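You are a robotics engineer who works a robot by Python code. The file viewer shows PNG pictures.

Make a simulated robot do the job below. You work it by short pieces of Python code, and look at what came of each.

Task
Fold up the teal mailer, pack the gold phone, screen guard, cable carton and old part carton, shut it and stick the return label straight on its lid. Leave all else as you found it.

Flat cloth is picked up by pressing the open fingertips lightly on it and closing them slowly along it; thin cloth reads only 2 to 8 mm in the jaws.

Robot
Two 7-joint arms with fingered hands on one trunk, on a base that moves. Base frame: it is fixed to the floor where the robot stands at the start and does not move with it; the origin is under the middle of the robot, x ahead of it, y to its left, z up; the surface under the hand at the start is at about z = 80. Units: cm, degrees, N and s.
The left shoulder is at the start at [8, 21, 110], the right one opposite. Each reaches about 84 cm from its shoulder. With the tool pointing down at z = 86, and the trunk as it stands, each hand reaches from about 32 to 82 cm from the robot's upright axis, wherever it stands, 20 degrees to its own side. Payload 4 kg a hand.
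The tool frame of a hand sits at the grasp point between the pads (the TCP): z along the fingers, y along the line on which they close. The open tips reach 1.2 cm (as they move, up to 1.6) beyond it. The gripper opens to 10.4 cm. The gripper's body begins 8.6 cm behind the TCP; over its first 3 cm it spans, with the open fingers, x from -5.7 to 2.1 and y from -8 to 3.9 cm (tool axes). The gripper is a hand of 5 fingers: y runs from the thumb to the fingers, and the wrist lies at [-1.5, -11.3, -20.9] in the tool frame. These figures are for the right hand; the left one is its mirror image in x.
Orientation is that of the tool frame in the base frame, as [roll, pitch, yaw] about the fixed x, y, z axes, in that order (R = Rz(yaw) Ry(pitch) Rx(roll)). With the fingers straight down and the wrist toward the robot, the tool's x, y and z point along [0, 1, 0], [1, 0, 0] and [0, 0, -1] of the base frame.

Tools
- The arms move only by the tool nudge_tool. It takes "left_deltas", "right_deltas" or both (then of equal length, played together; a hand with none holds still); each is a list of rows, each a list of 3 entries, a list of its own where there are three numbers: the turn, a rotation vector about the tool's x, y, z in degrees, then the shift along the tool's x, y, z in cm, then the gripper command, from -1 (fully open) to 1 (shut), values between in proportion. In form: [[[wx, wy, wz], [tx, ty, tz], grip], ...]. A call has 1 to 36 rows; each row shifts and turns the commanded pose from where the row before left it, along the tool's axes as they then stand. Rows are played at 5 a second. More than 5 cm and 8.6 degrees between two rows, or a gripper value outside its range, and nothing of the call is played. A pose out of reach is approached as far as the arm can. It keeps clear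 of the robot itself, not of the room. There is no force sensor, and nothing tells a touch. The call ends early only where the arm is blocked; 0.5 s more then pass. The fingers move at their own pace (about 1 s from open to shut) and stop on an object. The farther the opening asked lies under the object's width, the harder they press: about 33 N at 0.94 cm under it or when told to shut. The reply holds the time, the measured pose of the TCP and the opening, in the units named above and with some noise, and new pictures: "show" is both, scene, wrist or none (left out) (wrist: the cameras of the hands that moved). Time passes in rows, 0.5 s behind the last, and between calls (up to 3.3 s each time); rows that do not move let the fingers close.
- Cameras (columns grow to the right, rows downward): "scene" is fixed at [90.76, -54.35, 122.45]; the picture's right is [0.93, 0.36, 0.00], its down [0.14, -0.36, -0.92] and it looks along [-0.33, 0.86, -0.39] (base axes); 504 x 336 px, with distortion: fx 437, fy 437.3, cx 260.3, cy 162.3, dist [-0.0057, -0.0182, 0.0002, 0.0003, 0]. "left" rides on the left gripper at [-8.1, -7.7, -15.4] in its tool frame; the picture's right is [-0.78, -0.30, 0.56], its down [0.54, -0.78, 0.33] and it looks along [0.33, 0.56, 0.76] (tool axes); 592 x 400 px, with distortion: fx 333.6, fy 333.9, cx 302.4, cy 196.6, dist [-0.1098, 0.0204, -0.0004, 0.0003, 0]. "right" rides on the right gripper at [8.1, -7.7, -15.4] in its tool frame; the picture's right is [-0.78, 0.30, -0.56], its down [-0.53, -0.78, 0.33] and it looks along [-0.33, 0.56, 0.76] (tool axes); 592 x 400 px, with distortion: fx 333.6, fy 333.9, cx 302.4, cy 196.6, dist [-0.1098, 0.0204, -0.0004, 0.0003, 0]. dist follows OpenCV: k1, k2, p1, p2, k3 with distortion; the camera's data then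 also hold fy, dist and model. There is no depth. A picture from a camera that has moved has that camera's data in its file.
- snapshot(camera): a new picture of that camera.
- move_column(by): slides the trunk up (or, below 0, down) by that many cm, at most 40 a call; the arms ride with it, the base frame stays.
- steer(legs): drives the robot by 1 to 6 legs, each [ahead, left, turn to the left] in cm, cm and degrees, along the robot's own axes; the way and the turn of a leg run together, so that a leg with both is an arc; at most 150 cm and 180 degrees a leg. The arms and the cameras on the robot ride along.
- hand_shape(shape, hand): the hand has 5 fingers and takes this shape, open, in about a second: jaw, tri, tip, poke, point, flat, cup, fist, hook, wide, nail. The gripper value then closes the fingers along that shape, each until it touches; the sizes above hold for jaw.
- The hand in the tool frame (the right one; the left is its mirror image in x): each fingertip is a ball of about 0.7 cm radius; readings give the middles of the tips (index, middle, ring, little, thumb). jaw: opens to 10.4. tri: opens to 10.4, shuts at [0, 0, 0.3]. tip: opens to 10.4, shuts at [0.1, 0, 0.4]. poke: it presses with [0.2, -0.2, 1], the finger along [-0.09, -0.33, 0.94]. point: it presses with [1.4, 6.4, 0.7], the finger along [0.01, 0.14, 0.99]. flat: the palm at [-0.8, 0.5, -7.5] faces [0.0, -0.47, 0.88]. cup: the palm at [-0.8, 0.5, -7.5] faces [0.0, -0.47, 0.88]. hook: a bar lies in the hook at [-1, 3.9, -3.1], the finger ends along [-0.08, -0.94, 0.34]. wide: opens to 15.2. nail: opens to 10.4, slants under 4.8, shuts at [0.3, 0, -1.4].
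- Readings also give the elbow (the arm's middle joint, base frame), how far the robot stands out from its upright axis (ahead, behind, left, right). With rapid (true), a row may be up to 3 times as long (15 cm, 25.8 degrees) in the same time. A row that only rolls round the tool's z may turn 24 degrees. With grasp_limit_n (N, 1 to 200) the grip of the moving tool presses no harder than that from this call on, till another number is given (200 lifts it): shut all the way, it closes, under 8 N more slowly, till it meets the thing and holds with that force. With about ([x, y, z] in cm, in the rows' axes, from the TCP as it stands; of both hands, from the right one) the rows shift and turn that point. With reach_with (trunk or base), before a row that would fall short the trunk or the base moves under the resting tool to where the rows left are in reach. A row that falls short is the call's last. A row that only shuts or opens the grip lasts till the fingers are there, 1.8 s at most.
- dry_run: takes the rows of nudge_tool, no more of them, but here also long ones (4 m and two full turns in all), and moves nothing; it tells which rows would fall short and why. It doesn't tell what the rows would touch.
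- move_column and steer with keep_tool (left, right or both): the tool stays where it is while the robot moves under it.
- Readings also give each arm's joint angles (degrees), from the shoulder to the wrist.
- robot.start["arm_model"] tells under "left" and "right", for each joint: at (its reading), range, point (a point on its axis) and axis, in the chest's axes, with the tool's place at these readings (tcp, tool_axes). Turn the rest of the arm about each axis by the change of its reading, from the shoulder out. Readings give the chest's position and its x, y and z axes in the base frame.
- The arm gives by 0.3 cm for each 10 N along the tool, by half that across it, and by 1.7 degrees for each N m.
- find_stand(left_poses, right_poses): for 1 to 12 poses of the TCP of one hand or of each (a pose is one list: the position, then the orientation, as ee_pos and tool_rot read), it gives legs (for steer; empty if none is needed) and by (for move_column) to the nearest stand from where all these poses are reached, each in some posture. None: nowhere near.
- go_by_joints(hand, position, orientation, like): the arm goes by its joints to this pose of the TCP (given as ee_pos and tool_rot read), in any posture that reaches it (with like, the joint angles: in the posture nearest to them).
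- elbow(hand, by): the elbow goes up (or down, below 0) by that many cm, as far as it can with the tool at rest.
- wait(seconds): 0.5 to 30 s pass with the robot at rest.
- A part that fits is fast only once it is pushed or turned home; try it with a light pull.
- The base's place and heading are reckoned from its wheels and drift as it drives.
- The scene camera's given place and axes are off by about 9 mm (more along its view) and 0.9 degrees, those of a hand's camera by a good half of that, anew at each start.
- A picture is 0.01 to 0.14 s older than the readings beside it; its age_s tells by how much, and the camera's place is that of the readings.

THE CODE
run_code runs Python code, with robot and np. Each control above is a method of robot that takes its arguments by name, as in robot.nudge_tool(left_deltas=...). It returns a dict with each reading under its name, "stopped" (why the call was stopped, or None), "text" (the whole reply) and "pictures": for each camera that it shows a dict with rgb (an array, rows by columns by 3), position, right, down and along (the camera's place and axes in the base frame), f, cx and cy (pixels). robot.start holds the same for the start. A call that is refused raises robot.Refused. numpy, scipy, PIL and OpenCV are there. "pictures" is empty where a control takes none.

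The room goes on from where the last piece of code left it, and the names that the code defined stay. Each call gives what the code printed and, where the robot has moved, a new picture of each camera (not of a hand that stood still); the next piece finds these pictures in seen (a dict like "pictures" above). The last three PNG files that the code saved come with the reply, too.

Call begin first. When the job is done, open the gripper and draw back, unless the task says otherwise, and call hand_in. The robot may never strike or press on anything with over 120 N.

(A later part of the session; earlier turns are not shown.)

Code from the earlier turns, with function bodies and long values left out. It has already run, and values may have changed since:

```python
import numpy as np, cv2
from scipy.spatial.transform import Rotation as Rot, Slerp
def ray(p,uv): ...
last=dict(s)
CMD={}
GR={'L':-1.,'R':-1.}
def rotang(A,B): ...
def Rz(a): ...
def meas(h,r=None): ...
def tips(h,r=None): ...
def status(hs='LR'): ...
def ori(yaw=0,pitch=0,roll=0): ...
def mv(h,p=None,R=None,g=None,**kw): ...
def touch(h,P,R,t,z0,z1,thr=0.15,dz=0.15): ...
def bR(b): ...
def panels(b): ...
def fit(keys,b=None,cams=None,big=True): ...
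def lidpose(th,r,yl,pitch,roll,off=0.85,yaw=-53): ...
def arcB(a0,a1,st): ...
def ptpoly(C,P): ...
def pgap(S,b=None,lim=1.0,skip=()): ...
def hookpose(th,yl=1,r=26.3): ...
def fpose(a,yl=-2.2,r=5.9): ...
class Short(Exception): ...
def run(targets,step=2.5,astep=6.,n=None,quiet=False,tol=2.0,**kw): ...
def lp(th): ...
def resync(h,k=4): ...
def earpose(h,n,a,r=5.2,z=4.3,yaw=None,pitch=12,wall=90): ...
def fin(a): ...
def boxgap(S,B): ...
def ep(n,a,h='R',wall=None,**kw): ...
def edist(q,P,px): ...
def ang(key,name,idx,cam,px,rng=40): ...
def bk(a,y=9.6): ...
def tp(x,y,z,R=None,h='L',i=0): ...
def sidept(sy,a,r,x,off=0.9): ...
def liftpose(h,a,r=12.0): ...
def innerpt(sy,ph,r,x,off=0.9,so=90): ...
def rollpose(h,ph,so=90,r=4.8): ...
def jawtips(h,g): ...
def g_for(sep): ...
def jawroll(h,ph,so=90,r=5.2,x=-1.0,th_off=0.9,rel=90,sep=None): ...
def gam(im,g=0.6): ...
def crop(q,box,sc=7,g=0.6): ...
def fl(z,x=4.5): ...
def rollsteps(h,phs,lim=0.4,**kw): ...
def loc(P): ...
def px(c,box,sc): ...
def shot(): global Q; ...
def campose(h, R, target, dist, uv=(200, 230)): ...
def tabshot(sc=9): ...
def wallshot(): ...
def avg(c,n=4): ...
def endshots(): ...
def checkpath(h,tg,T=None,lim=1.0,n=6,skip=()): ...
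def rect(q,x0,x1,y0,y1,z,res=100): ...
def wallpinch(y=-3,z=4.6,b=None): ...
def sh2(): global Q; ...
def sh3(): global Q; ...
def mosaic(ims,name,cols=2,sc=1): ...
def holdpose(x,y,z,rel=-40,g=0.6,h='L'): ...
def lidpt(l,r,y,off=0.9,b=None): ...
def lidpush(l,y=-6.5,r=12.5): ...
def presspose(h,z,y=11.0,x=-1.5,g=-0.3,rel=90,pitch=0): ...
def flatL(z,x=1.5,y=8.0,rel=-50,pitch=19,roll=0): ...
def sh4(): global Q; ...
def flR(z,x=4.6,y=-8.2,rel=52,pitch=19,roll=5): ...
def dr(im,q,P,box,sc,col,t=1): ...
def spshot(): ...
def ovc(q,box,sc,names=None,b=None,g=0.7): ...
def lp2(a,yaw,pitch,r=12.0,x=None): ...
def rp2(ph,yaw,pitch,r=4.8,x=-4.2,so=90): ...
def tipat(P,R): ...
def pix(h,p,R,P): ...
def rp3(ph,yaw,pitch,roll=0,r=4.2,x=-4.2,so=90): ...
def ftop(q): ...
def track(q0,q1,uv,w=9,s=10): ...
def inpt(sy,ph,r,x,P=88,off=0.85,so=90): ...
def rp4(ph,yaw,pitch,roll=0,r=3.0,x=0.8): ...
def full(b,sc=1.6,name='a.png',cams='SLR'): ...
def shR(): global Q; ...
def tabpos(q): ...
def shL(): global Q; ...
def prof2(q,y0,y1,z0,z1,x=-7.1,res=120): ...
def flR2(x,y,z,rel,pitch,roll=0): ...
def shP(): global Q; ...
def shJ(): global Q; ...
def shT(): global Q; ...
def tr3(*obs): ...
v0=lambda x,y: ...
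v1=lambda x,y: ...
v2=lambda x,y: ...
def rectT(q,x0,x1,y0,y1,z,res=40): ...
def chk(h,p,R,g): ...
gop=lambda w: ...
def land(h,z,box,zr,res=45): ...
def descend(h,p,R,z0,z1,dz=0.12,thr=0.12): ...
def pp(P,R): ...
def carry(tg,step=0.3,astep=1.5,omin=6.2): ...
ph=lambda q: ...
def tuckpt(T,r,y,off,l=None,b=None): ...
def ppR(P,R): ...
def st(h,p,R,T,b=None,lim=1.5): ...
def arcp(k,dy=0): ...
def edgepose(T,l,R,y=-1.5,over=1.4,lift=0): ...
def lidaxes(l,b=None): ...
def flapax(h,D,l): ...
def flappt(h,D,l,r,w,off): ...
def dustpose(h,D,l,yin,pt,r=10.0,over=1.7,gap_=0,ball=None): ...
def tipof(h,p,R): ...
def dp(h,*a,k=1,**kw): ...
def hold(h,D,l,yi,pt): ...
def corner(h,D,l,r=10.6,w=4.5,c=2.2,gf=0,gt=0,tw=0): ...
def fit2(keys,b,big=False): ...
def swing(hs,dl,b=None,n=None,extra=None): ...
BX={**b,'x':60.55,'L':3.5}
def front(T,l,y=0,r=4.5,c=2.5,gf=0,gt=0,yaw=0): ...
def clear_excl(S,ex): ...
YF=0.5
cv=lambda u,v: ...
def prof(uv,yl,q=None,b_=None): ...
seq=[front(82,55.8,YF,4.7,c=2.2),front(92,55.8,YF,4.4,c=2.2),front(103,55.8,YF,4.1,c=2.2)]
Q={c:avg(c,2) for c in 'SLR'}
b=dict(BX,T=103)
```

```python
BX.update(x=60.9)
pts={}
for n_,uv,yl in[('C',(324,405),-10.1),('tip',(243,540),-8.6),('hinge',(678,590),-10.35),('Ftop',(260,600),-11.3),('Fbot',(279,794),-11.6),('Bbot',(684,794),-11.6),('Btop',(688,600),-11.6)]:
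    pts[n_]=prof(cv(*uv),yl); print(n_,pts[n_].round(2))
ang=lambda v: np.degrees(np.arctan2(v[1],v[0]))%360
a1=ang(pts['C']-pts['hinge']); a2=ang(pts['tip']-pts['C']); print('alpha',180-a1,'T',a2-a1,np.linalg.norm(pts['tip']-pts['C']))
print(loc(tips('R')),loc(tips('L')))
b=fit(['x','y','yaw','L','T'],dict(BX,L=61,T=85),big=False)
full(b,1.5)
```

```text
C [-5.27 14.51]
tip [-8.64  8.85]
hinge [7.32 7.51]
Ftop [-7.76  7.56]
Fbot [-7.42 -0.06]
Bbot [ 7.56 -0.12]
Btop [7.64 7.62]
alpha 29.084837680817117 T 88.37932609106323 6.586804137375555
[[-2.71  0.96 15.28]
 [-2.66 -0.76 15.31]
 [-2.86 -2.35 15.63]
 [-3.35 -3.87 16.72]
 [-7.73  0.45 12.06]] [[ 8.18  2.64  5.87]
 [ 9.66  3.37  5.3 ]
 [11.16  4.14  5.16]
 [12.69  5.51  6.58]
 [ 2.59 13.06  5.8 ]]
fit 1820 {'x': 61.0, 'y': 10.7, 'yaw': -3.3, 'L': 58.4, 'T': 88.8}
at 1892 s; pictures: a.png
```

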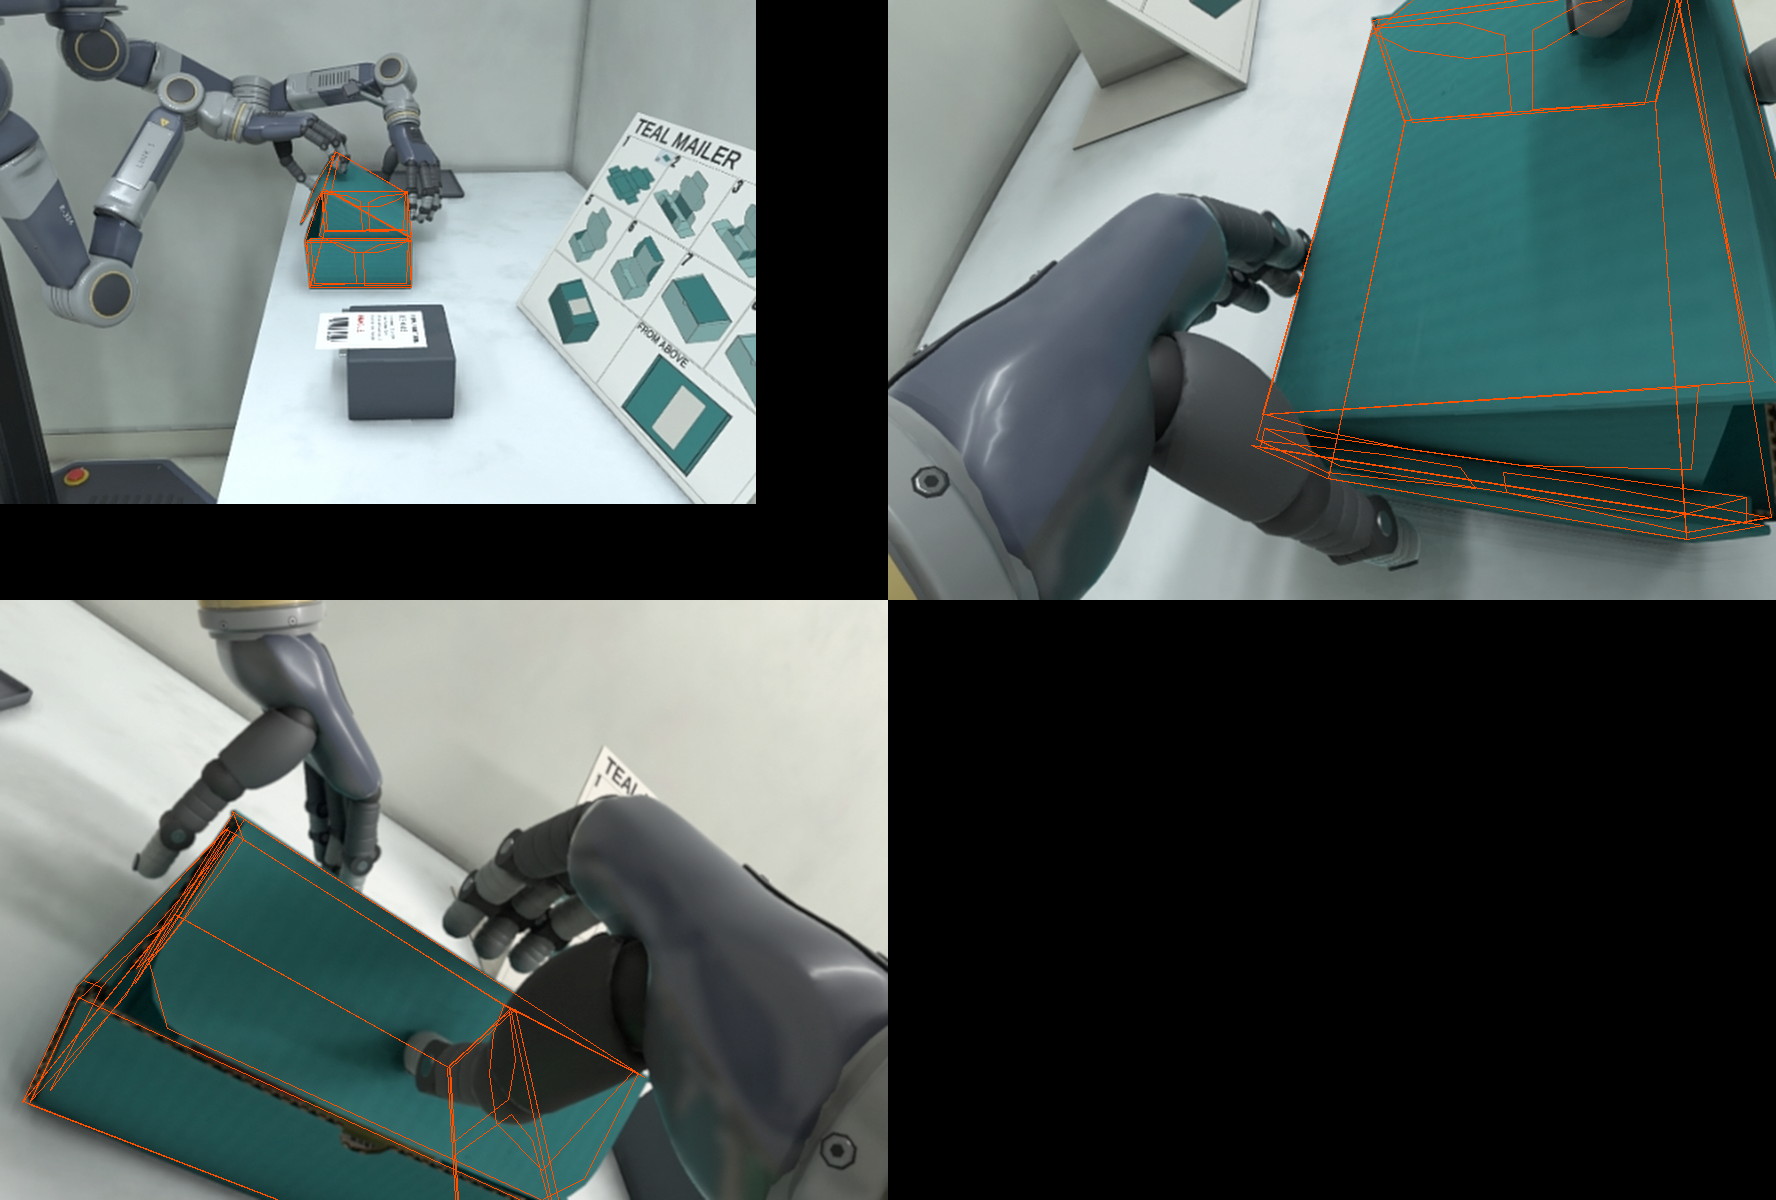

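```python
BX.update(x=60.95,y=10.8,yaw=-3.2,L=60.6,T=88)
ex_=Rz(BX['yaw'])@np.array([1.,0,0])
p,R=CMD['R']
mv('R',p+ex_*1.05+[0,0,0.1],R,step=0.15)
status(['L'])
Q={c:avg(c,2) for c in 'SLR'}
b=dict(BX,T=105,L=59)
mosaic([ovc(Q['S'],(160,60,320,200),6,b=b),crop(Q['S'],(160,60,320,200),6),crop(Q['R'],(0,200,400,400),2.4)],'a.png',2,1); print(loc(tips('R')))
```

```text
R pos [56.76 11.54 94.34] err [-0.2  -0.11  0.37] aerr 0.3 open 3.99 j [-41, 26, -14, 107, -48, -84, 42] elb [24. -8. 84.]
L pos [67.21 18.56 86.23] err [ 0.22 -0.05  0.25] aerr 0.3 open 9.48 j [28, 68, -58, 54, 88, -82, -39] elb [ 39.  41. 100.]
[[-1.71  1.1  15.36]
 [-1.73 -0.55 15.33]
 [-1.86 -2.21 15.71]
 [-2.34 -3.74 16.8 ]
 [-6.43  0.46 12.47]]
at 1900 s; pictures: scene, right, a.png
```

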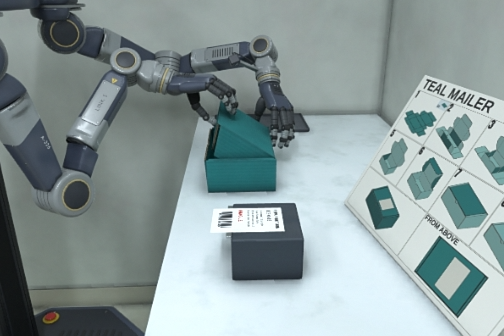

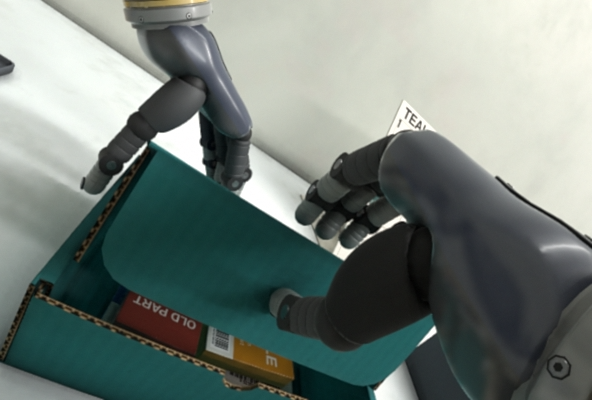

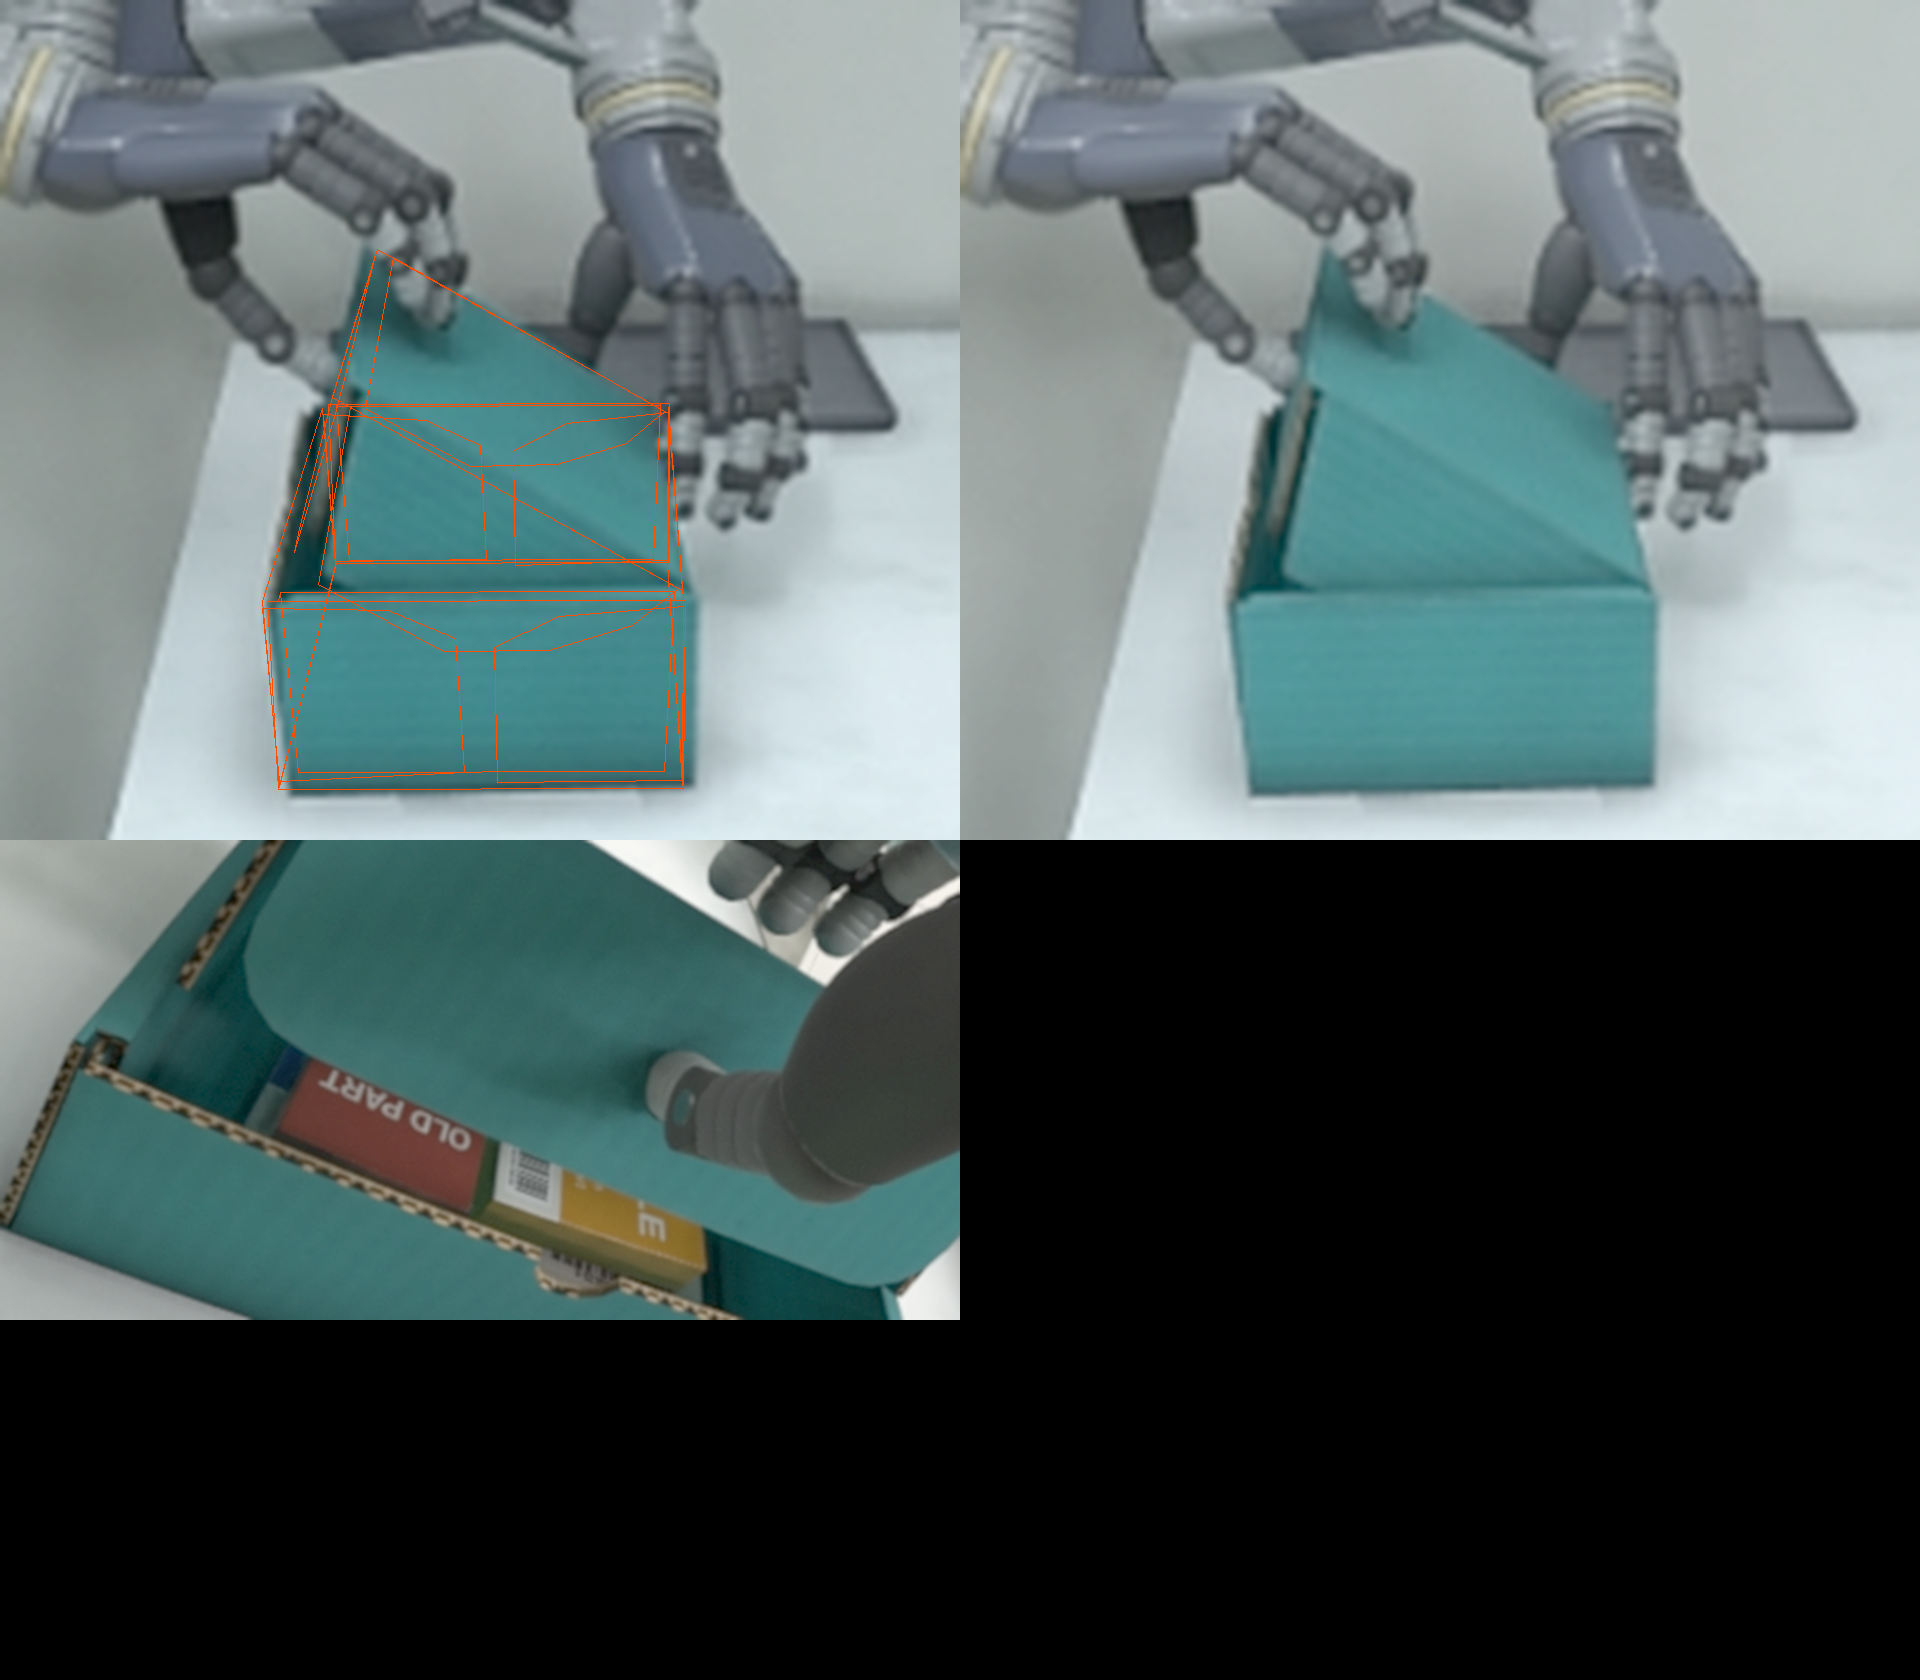

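```python
b=fit(['x','y','yaw','L','T'],dict(BX,L=58,T=105,yaw=0.5))
full(b,1.5)
pts={}
for n_,uv,yl in[('C',(350,385),-10.1),('tip',(312,540),-9.3),('hinge',(688,585),-10.35),('Ftop',(270,602),-11.3),('Fbot',(291,794),-11.6),('Bbot',(695,785),-11.6),('Btop',(697,597),-11.6)]:
    pts[n_]=prof(cv(*uv),yl,b_=b); print(n_,pts[n_].round(2))
a1=ang(pts['C']-pts['hinge']); a2=ang(pts['tip']-pts['C']); print('alpha',180-a1,'T',a2-a1,np.linalg.norm(pts['tip']-pts['C']))
```

```text
fit 3945 {'x': 60.7, 'y': 11.1, 'yaw': -0.1, 'L': 55.1, 'T': 104.7}
C [-4.66 15.26]
tip [-6.3   9.15]
hinge [7.36 7.47]
Ftop [-7.79  7.57]
Fbot [-7.38  0.03]
Bbot [ 7.59 -0.05]
Btop [7.58 7.49]
alpha 32.950265775250585 T 107.87991045864032 6.324737615152785
at 1900 s; pictures: a.png
```

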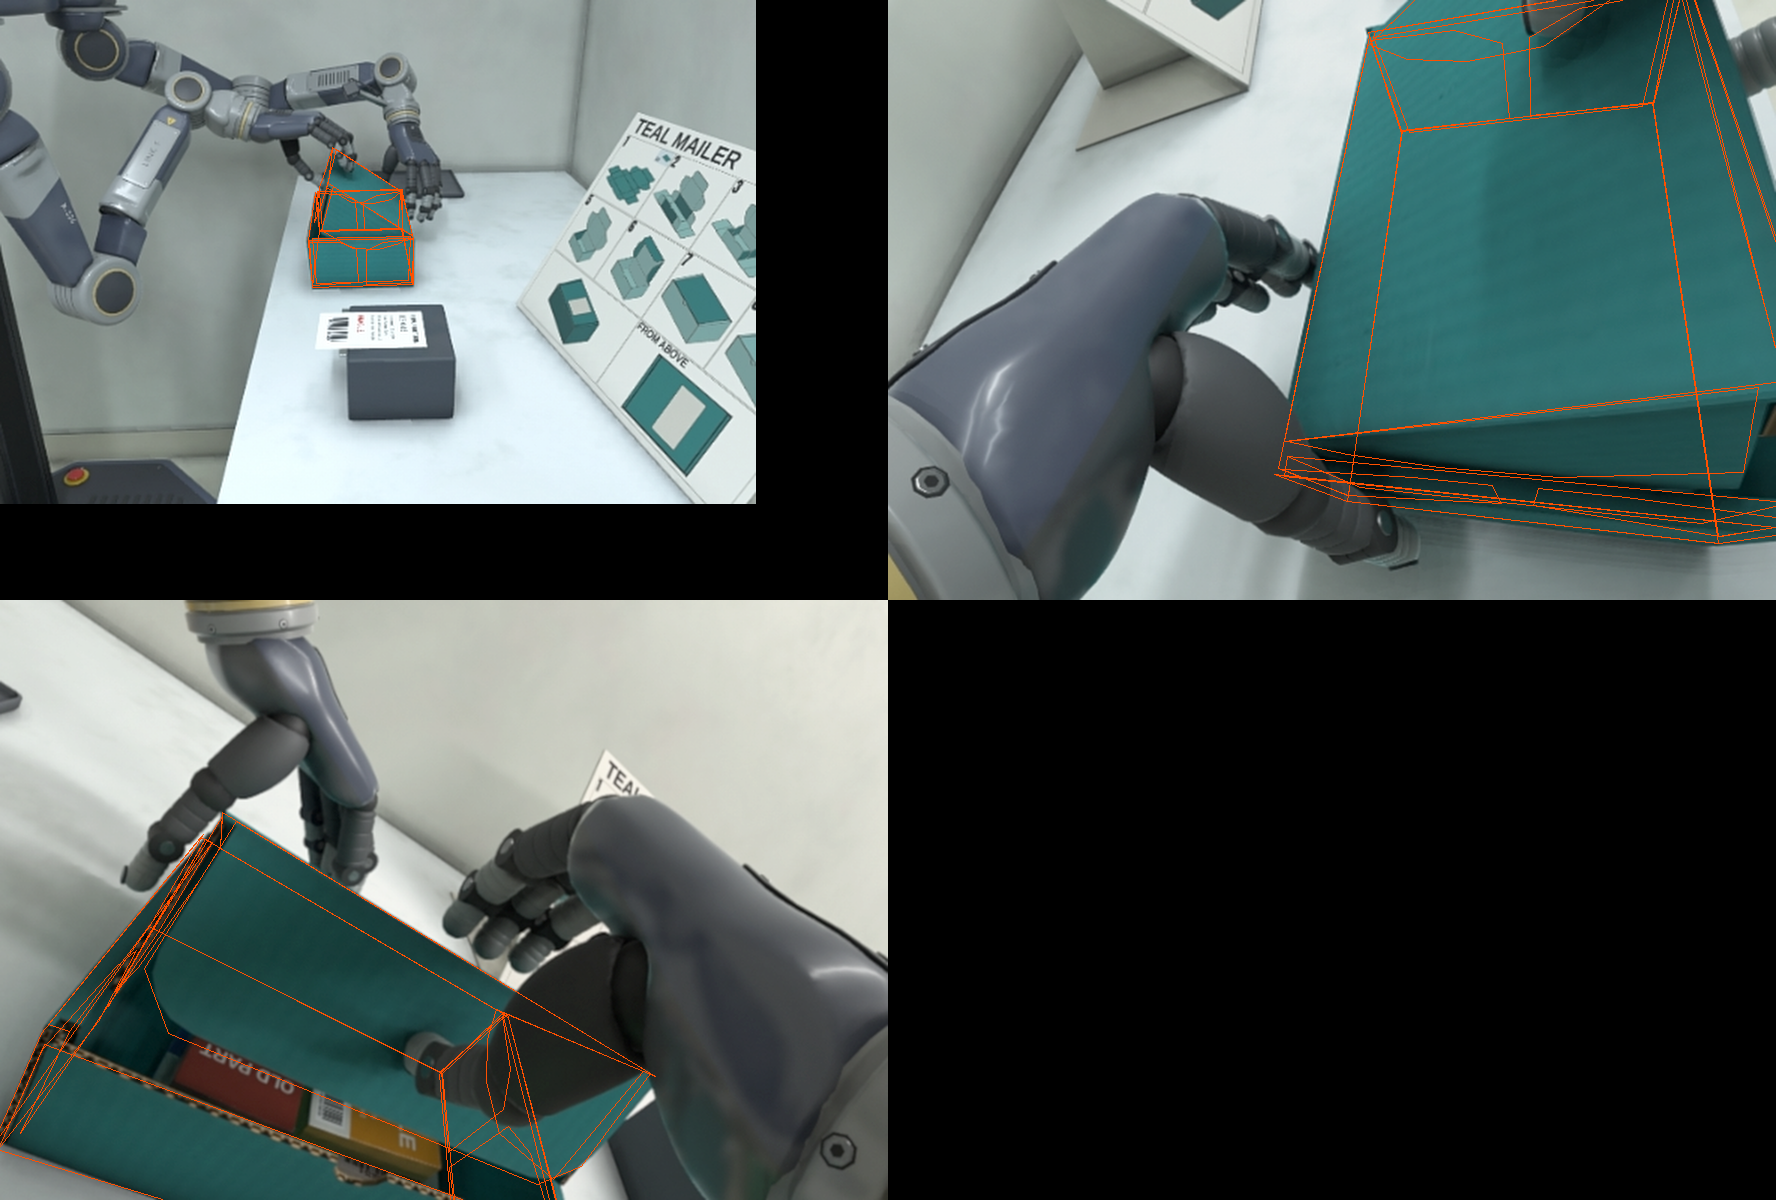

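```python
BX.update(x=b['x'],y=b['y'],yaw=b['yaw'],L=56.7,T=107)
run(swing('R',10),step=0.25,astep=1.0)
status(['L'])
Q={c:avg(c,2) for c in 'SLR'}
b=fit(['x','y','yaw','L','T'],dict(BX,L=66),big=False)
mosaic([ovc(Q['S'],(160,60,320,200),6,b=b),crop(Q['S'],(160,60,320,200),6)],'a.png',2,1); print(loc(tips('R')))
```

```text
R pos [55.77 11.55 92.13] err [-0.24 -0.1   0.2 ] aerr 0.3 open 3.84 j [-41, 15, -18, 107, -62, -73, 55] elb [ 20. -12.  83.]
L pos [67.13 18.76 86.25] err [0.14 0.15 0.27] aerr 0.3 open 9.49 j [28, 68, -58, 54, 88, -82, -39] elb [ 39.  41. 100.]
fit 2310 {'x': 60.8, 'y': 11.1, 'yaw': -0.5, 'L': 61.4, 'T': 111.0}
[[-2.64  0.85 13.59]
 [-2.75 -0.8  13.53]
 [-3.02 -2.45 13.86]
 [-3.77 -3.95 14.82]
 [-6.78  0.42  9.79]]
at 1908 s; pictures: scene, right, a.png
```

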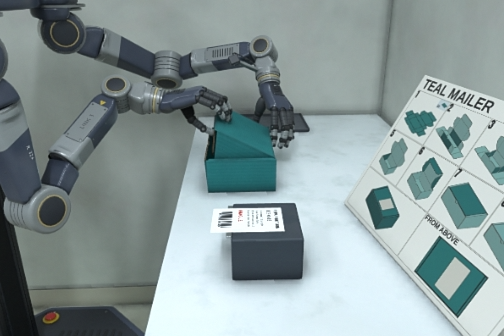

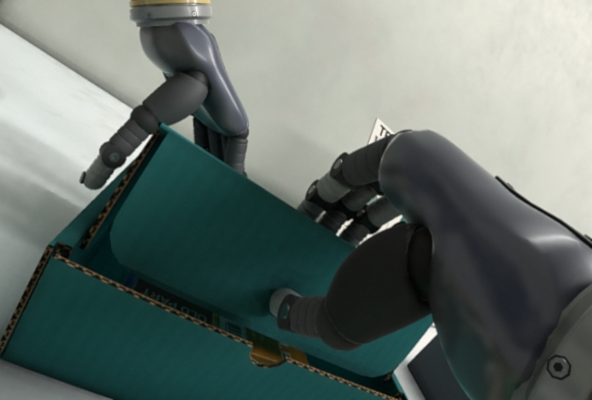

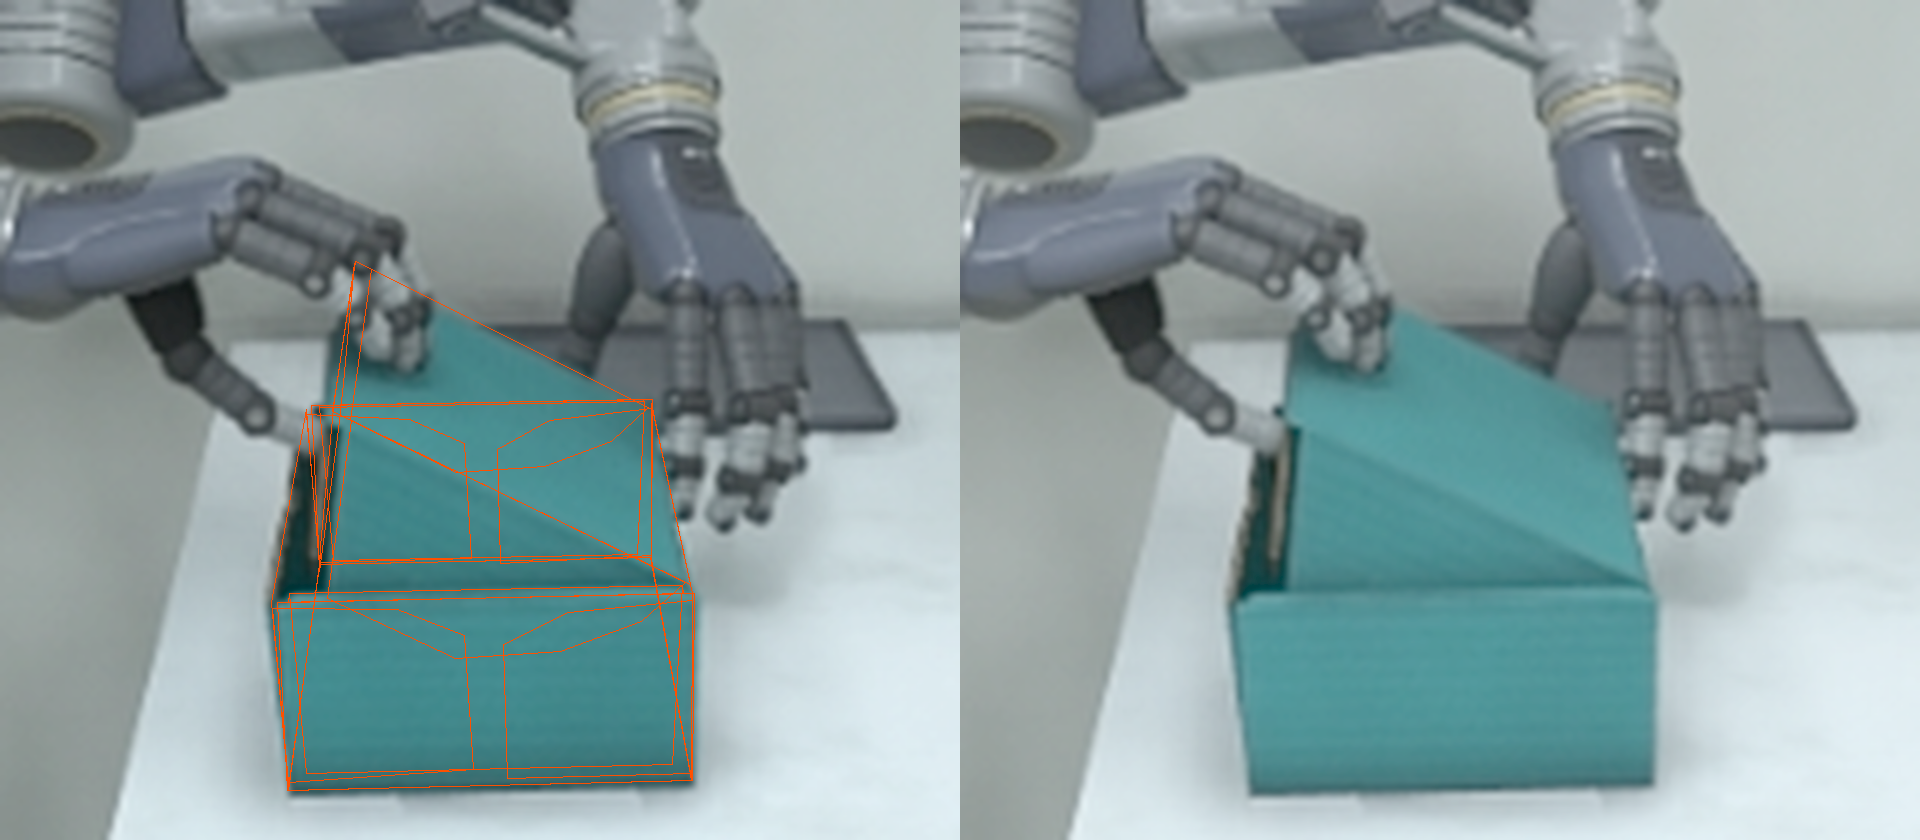

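```python
BX.update(x=b['x'],y=b['y'],yaw=b['yaw'],L=62.5,T=111)
run(swing('R',5,extra={'R':np.array([-0.45,0,0])}),step=0.25,astep=1.0)
status(['L'])
Q={c:avg(c,2) for c in 'SLR'}
b=fit(['x','y','yaw','L','T'],dict(BX,L=67),big=False)
mosaic([ovc(Q['S'],(160,60,320,200),6,b=b),crop(Q['S'],(160,60,320,200),6)],'a.png',2,1); print(loc(tips('R')))
```

```text
R pos [55.3  11.44 91.1 ] err [ 0.07 -0.22  0.25] aerr 0.3 open 4.16 j [-41, 11, -20, 105, -70, -69, 62] elb [ 18. -13.  82.]
L pos [67.12 18.75 86.22] err [0.13 0.13 0.24] aerr 0.1 open 9.49 j [28, 68, -58, 54, 88, -82, -39] elb [ 39.  41. 100.]
fit 2132 {'x': 60.7, 'y': 11.2, 'yaw': -0.3, 'L': 66.7, 'T': 111.5}
[[-3.32  0.84 12.81]
 [-3.41 -0.85 12.69]
 [-3.7  -2.5  13.01]
 [-4.52 -4.   13.92]
 [-7.14  0.34  8.6 ]]
at 1915 s; pictures: scene, right, a.png
```

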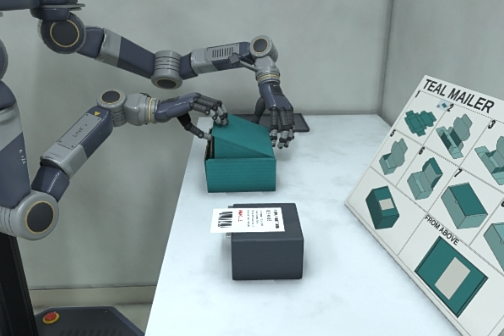

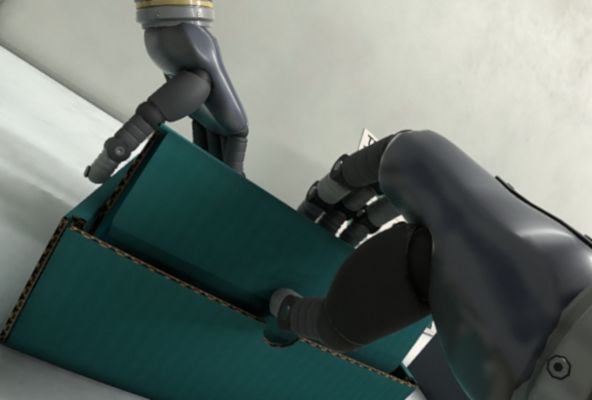

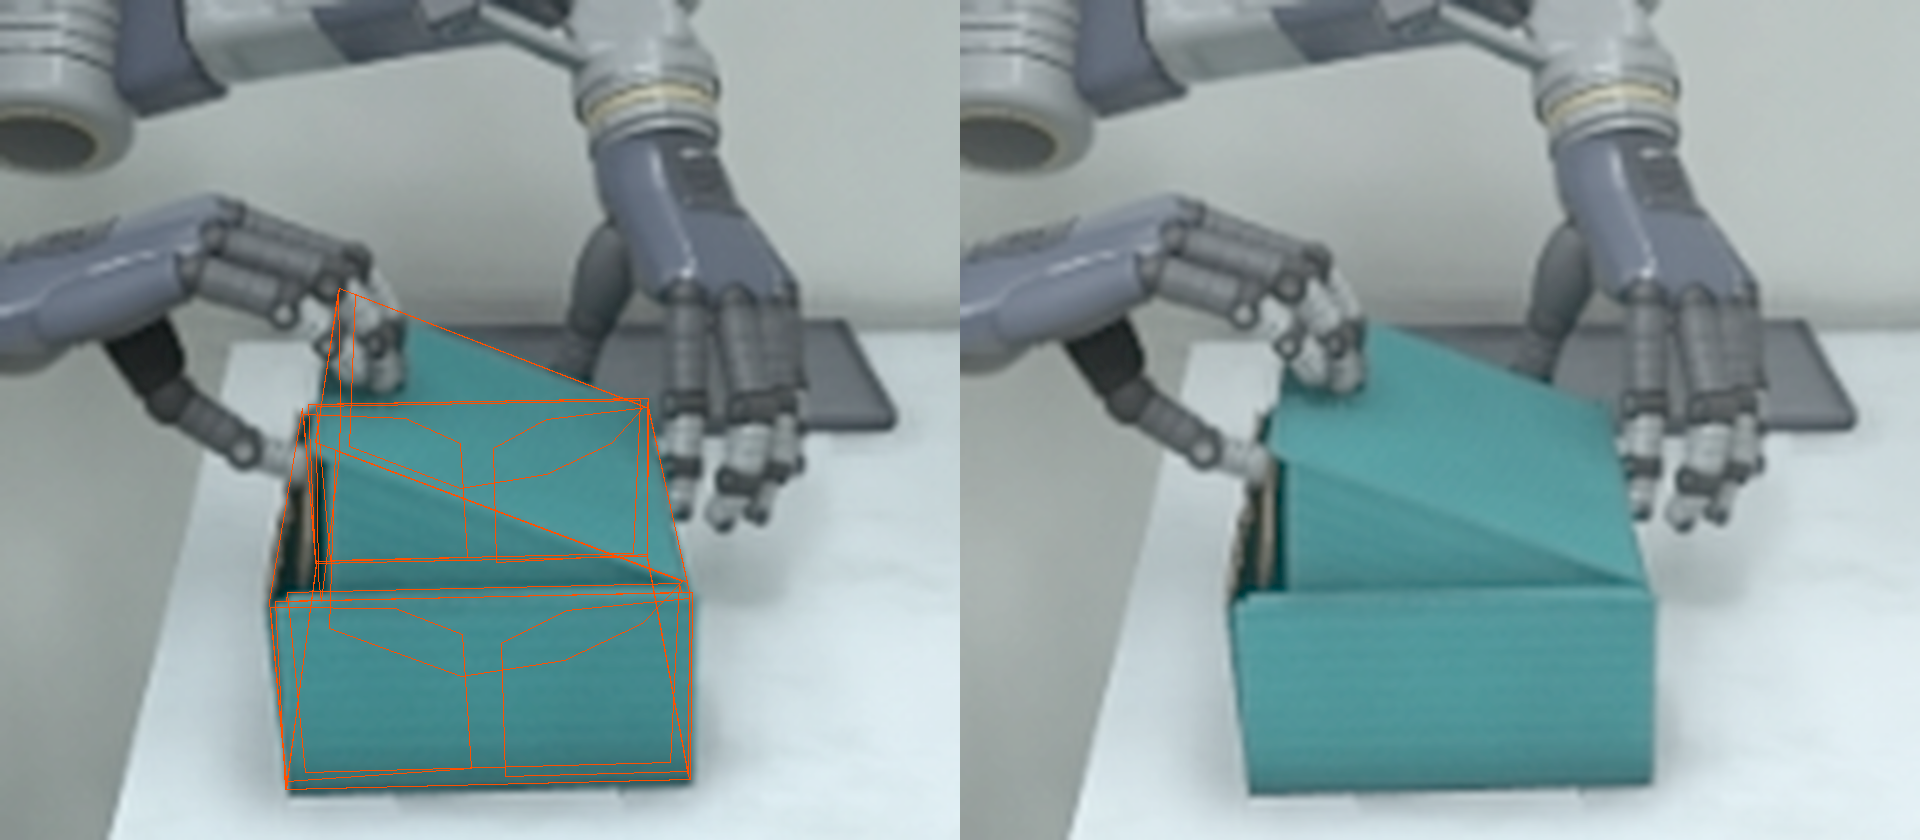

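```python
BX.update(x=b['x'],y=b['y'],yaw=b['yaw'],L=68,T=108)
p,R=CMD['R']; g0=GR['R']; ph0=np.degrees(np.arcsin(R[0,2])); yw0=np.degrees(np.arctan2(-R[0,0],R[1,0])); print(ph0,yw0,g0)
PI=p+R@jawtips('R',g0)[:2].mean(0)
def ixpose(P,ph,g,yaw=-3.1):
    R=ori(yaw,ph); return (np.array(P)-R@jawtips('R',g)[:2].mean(0),R,g)
seq=[ixpose(PI,ph0+(22-ph0)*t,g0+(-0.3-g0)*t) for t in (0.15,0.3,0.5,0.75,1)]
print(np.linalg.norm(ixpose(PI,ph0,g0)[0]-p),rotang(ixpose(PI,ph0,g0)[1],R))
run({'R':seq},step=0.3,astep=1.6)
Q={c:avg(c,2) for c in 'SLR'}
b=fit(['x','y','yaw','L','T'],dict(BX,T=100),big=False)
mosaic([ovc(Q['S'],(160,60,320,200),6,b=b),crop(Q['S'],(160,60,320,200),6)],'a.png',2,1); print(loc(tips('R')))
```

```text
48.25093659519264 -2.9988891601637957 0.2306989822572464
0.01891529009282823 0.7542179493315878
R pos [53.38 11.5  91.7 ] err [-0.1  -0.27  0.27] aerr 0.2 open 6.85 j [-43, 27, -13, 109, -42, -94, 40] elb [24. -8. 85.]
fit 1310 {'x': 60.7, 'y': 11.1, 'yaw': -0.2, 'L': 63.9, 'T': 103.1}
[[ -3.28   0.72  12.76]
 [ -3.35  -1.07  12.74]
 [ -3.6   -2.73  13.16]
 [ -3.93  -4.13  14.3 ]
 [-11.06   0.48   9.68]]
at 1925 s; pictures: scene, right, a.png
```

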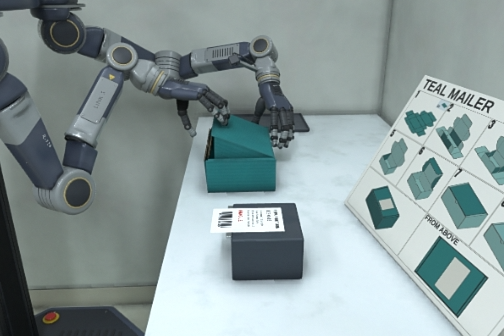

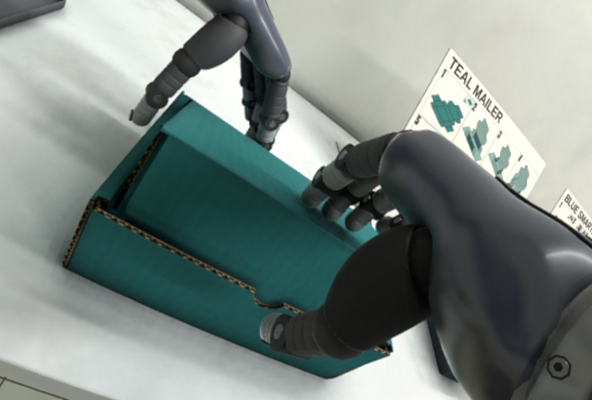

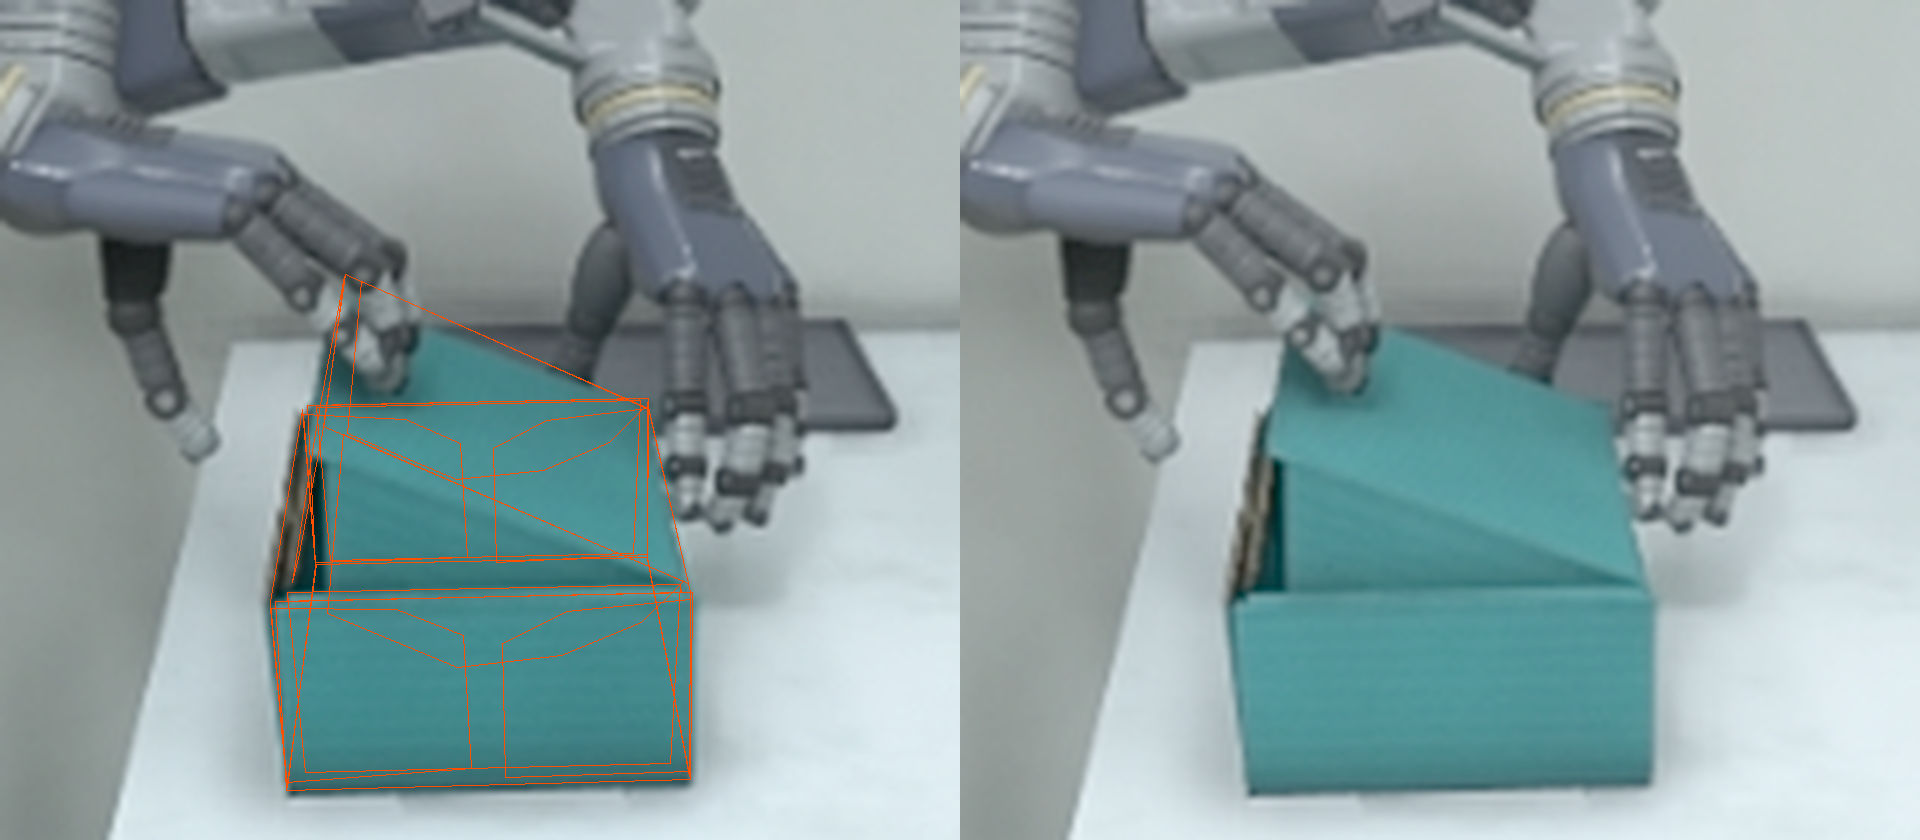

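```python
H0=lidpt(0,0,0,0); ax=-(Rz(BX['yaw'])@np.array([0,1.,0]))
def arcP(P,d): return H0+Rot.from_rotvec(ax*np.radians(d)).as_matrix()@(P-H0)
seq=[ixpose(arcP(PI,d),22,-0.3) for d in (5,10,15)]
run({'R':seq},step=0.25)
Q={c:avg(c,2) for c in 'SLR'}
b=dict(BX,L=83,T=93)
mosaic([ovc(Q['S'],(160,60,320,200),6,b=b),crop(Q['S'],(160,60,320,200),6)],'a.png',2,1); print(loc(tips('R')))
```

```text
R pos [52.46 11.6  88.85] err [-0.09 -0.17  0.39] aerr 0.4 open 6.85 j [-44, 22, -14, 109, -44, -91, 44] elb [23. -9. 84.]
[[ -4.2    0.82   9.92]
 [ -4.46  -0.97   9.89]
 [ -4.52  -2.63  10.32]
 [ -4.85  -4.03  11.46]
 [-11.98   0.57   6.83]]
at 1934 s; pictures: scene, right, a.png
```

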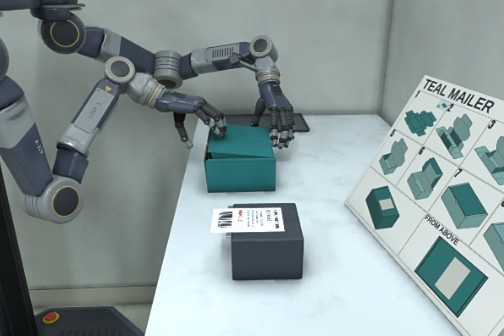

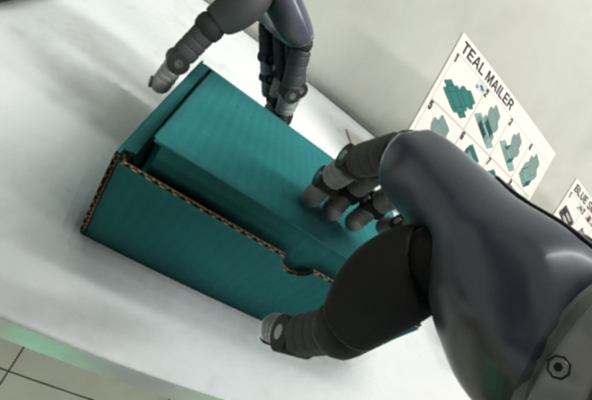

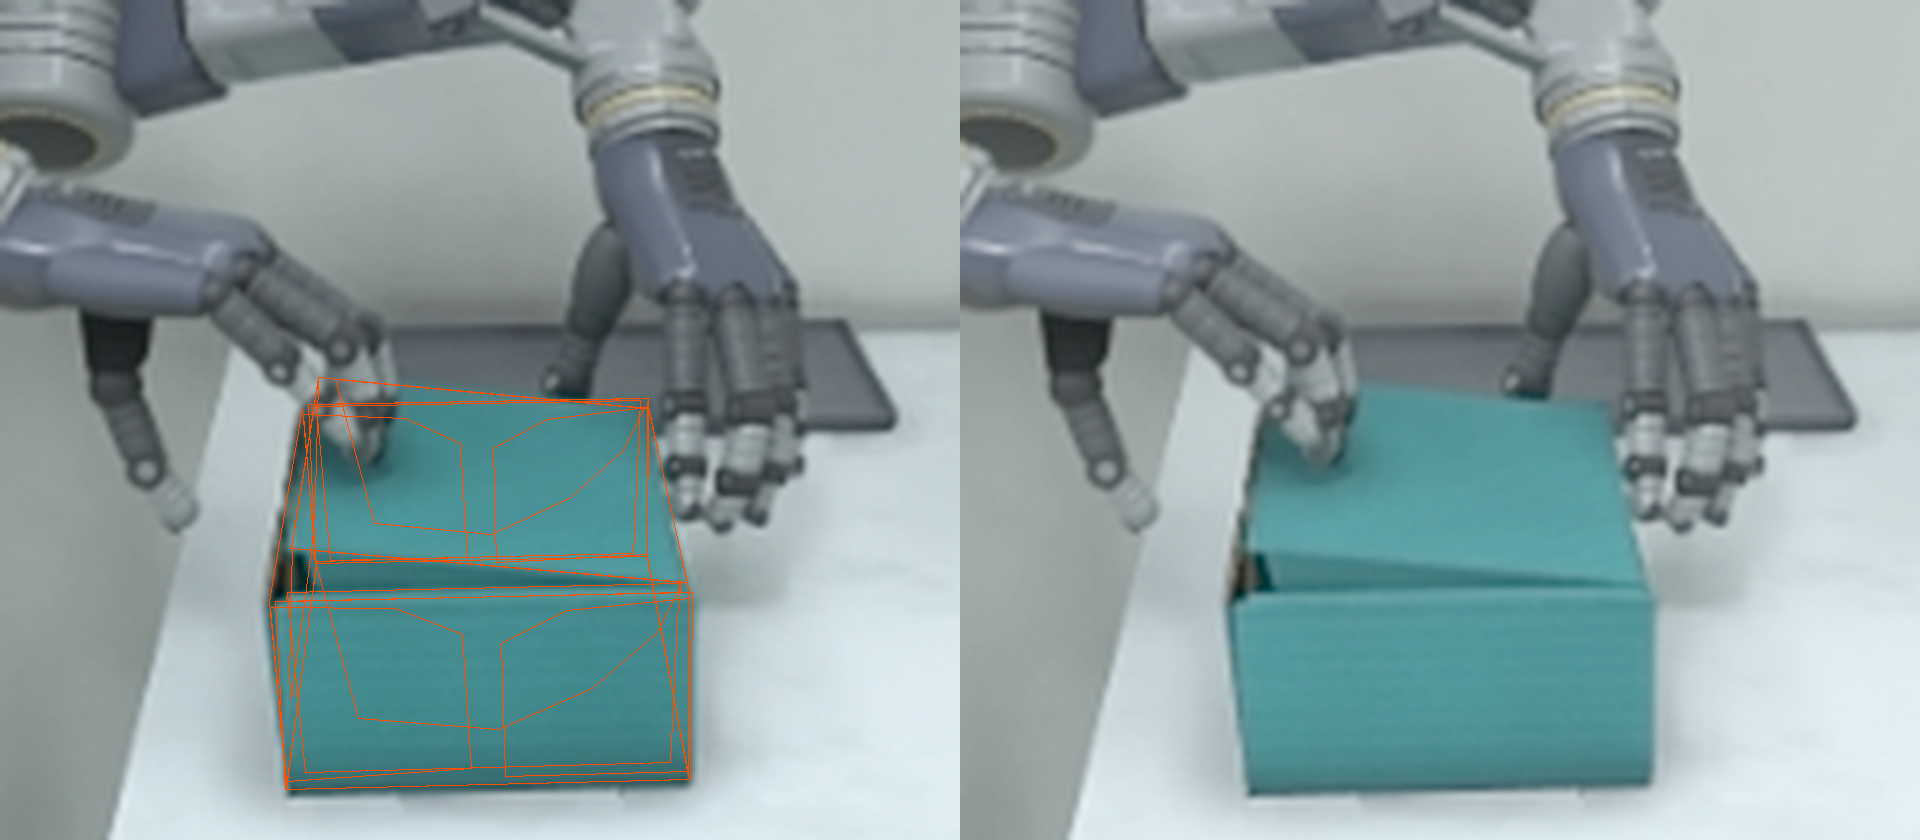

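```python
for d in (19,21,22.5,23.5,24.5,25.3):
    run({'R':[ixpose(arcP(PI,d),22,-0.3)]},step=0.2,quiet=True)
    e=meas('R')[0]-CMD['R'][0]; print(d,e.round(2),loc(tips('R'))[:2].tolist(),last['right_opening'] if 'right_opening' in last else '')
    if e[2]>0.62: break
Q={c:avg(c,2) for c in 'SLR'}
b=dict(BX,L=90,T=90)
mosaic([ovc(Q['S'],(160,60,320,200),6,b=b),crop(Q['S'],(160,60,320,200),6)],'a.png',2,1)
```

```text
19 [-0.08 -0.25  0.33] [[-4.3, 0.74, 9.03], [-4.34, -1.03, 9.17]] 6.91
21 [-0.1  -0.26  0.33] [[-4.36, 0.72, 8.62], [-4.48, -0.86, 8.61]] 6.86
22.5 [ 0.04 -0.26  0.33] [[-4.24, 0.73, 8.31], [-4.38, -1.01, 8.19]] 6.83
23.5 [-0.09 -0.27  0.43] [[-4.38, 0.72, 8.2], [-4.49, -1.04, 8.18]] 6.88
24.5 [-0.06 -0.23  0.54] [[-4.35, 0.75, 8.1], [-4.47, -1.0, 8.09]] 6.89
25.3 [-0.08 -0.2   0.72] [[-4.38, 0.78, 8.14], [-4.35, -0.93, 8.12]] 6.89
at 1946 s; pictures: scene, right, a.png
```

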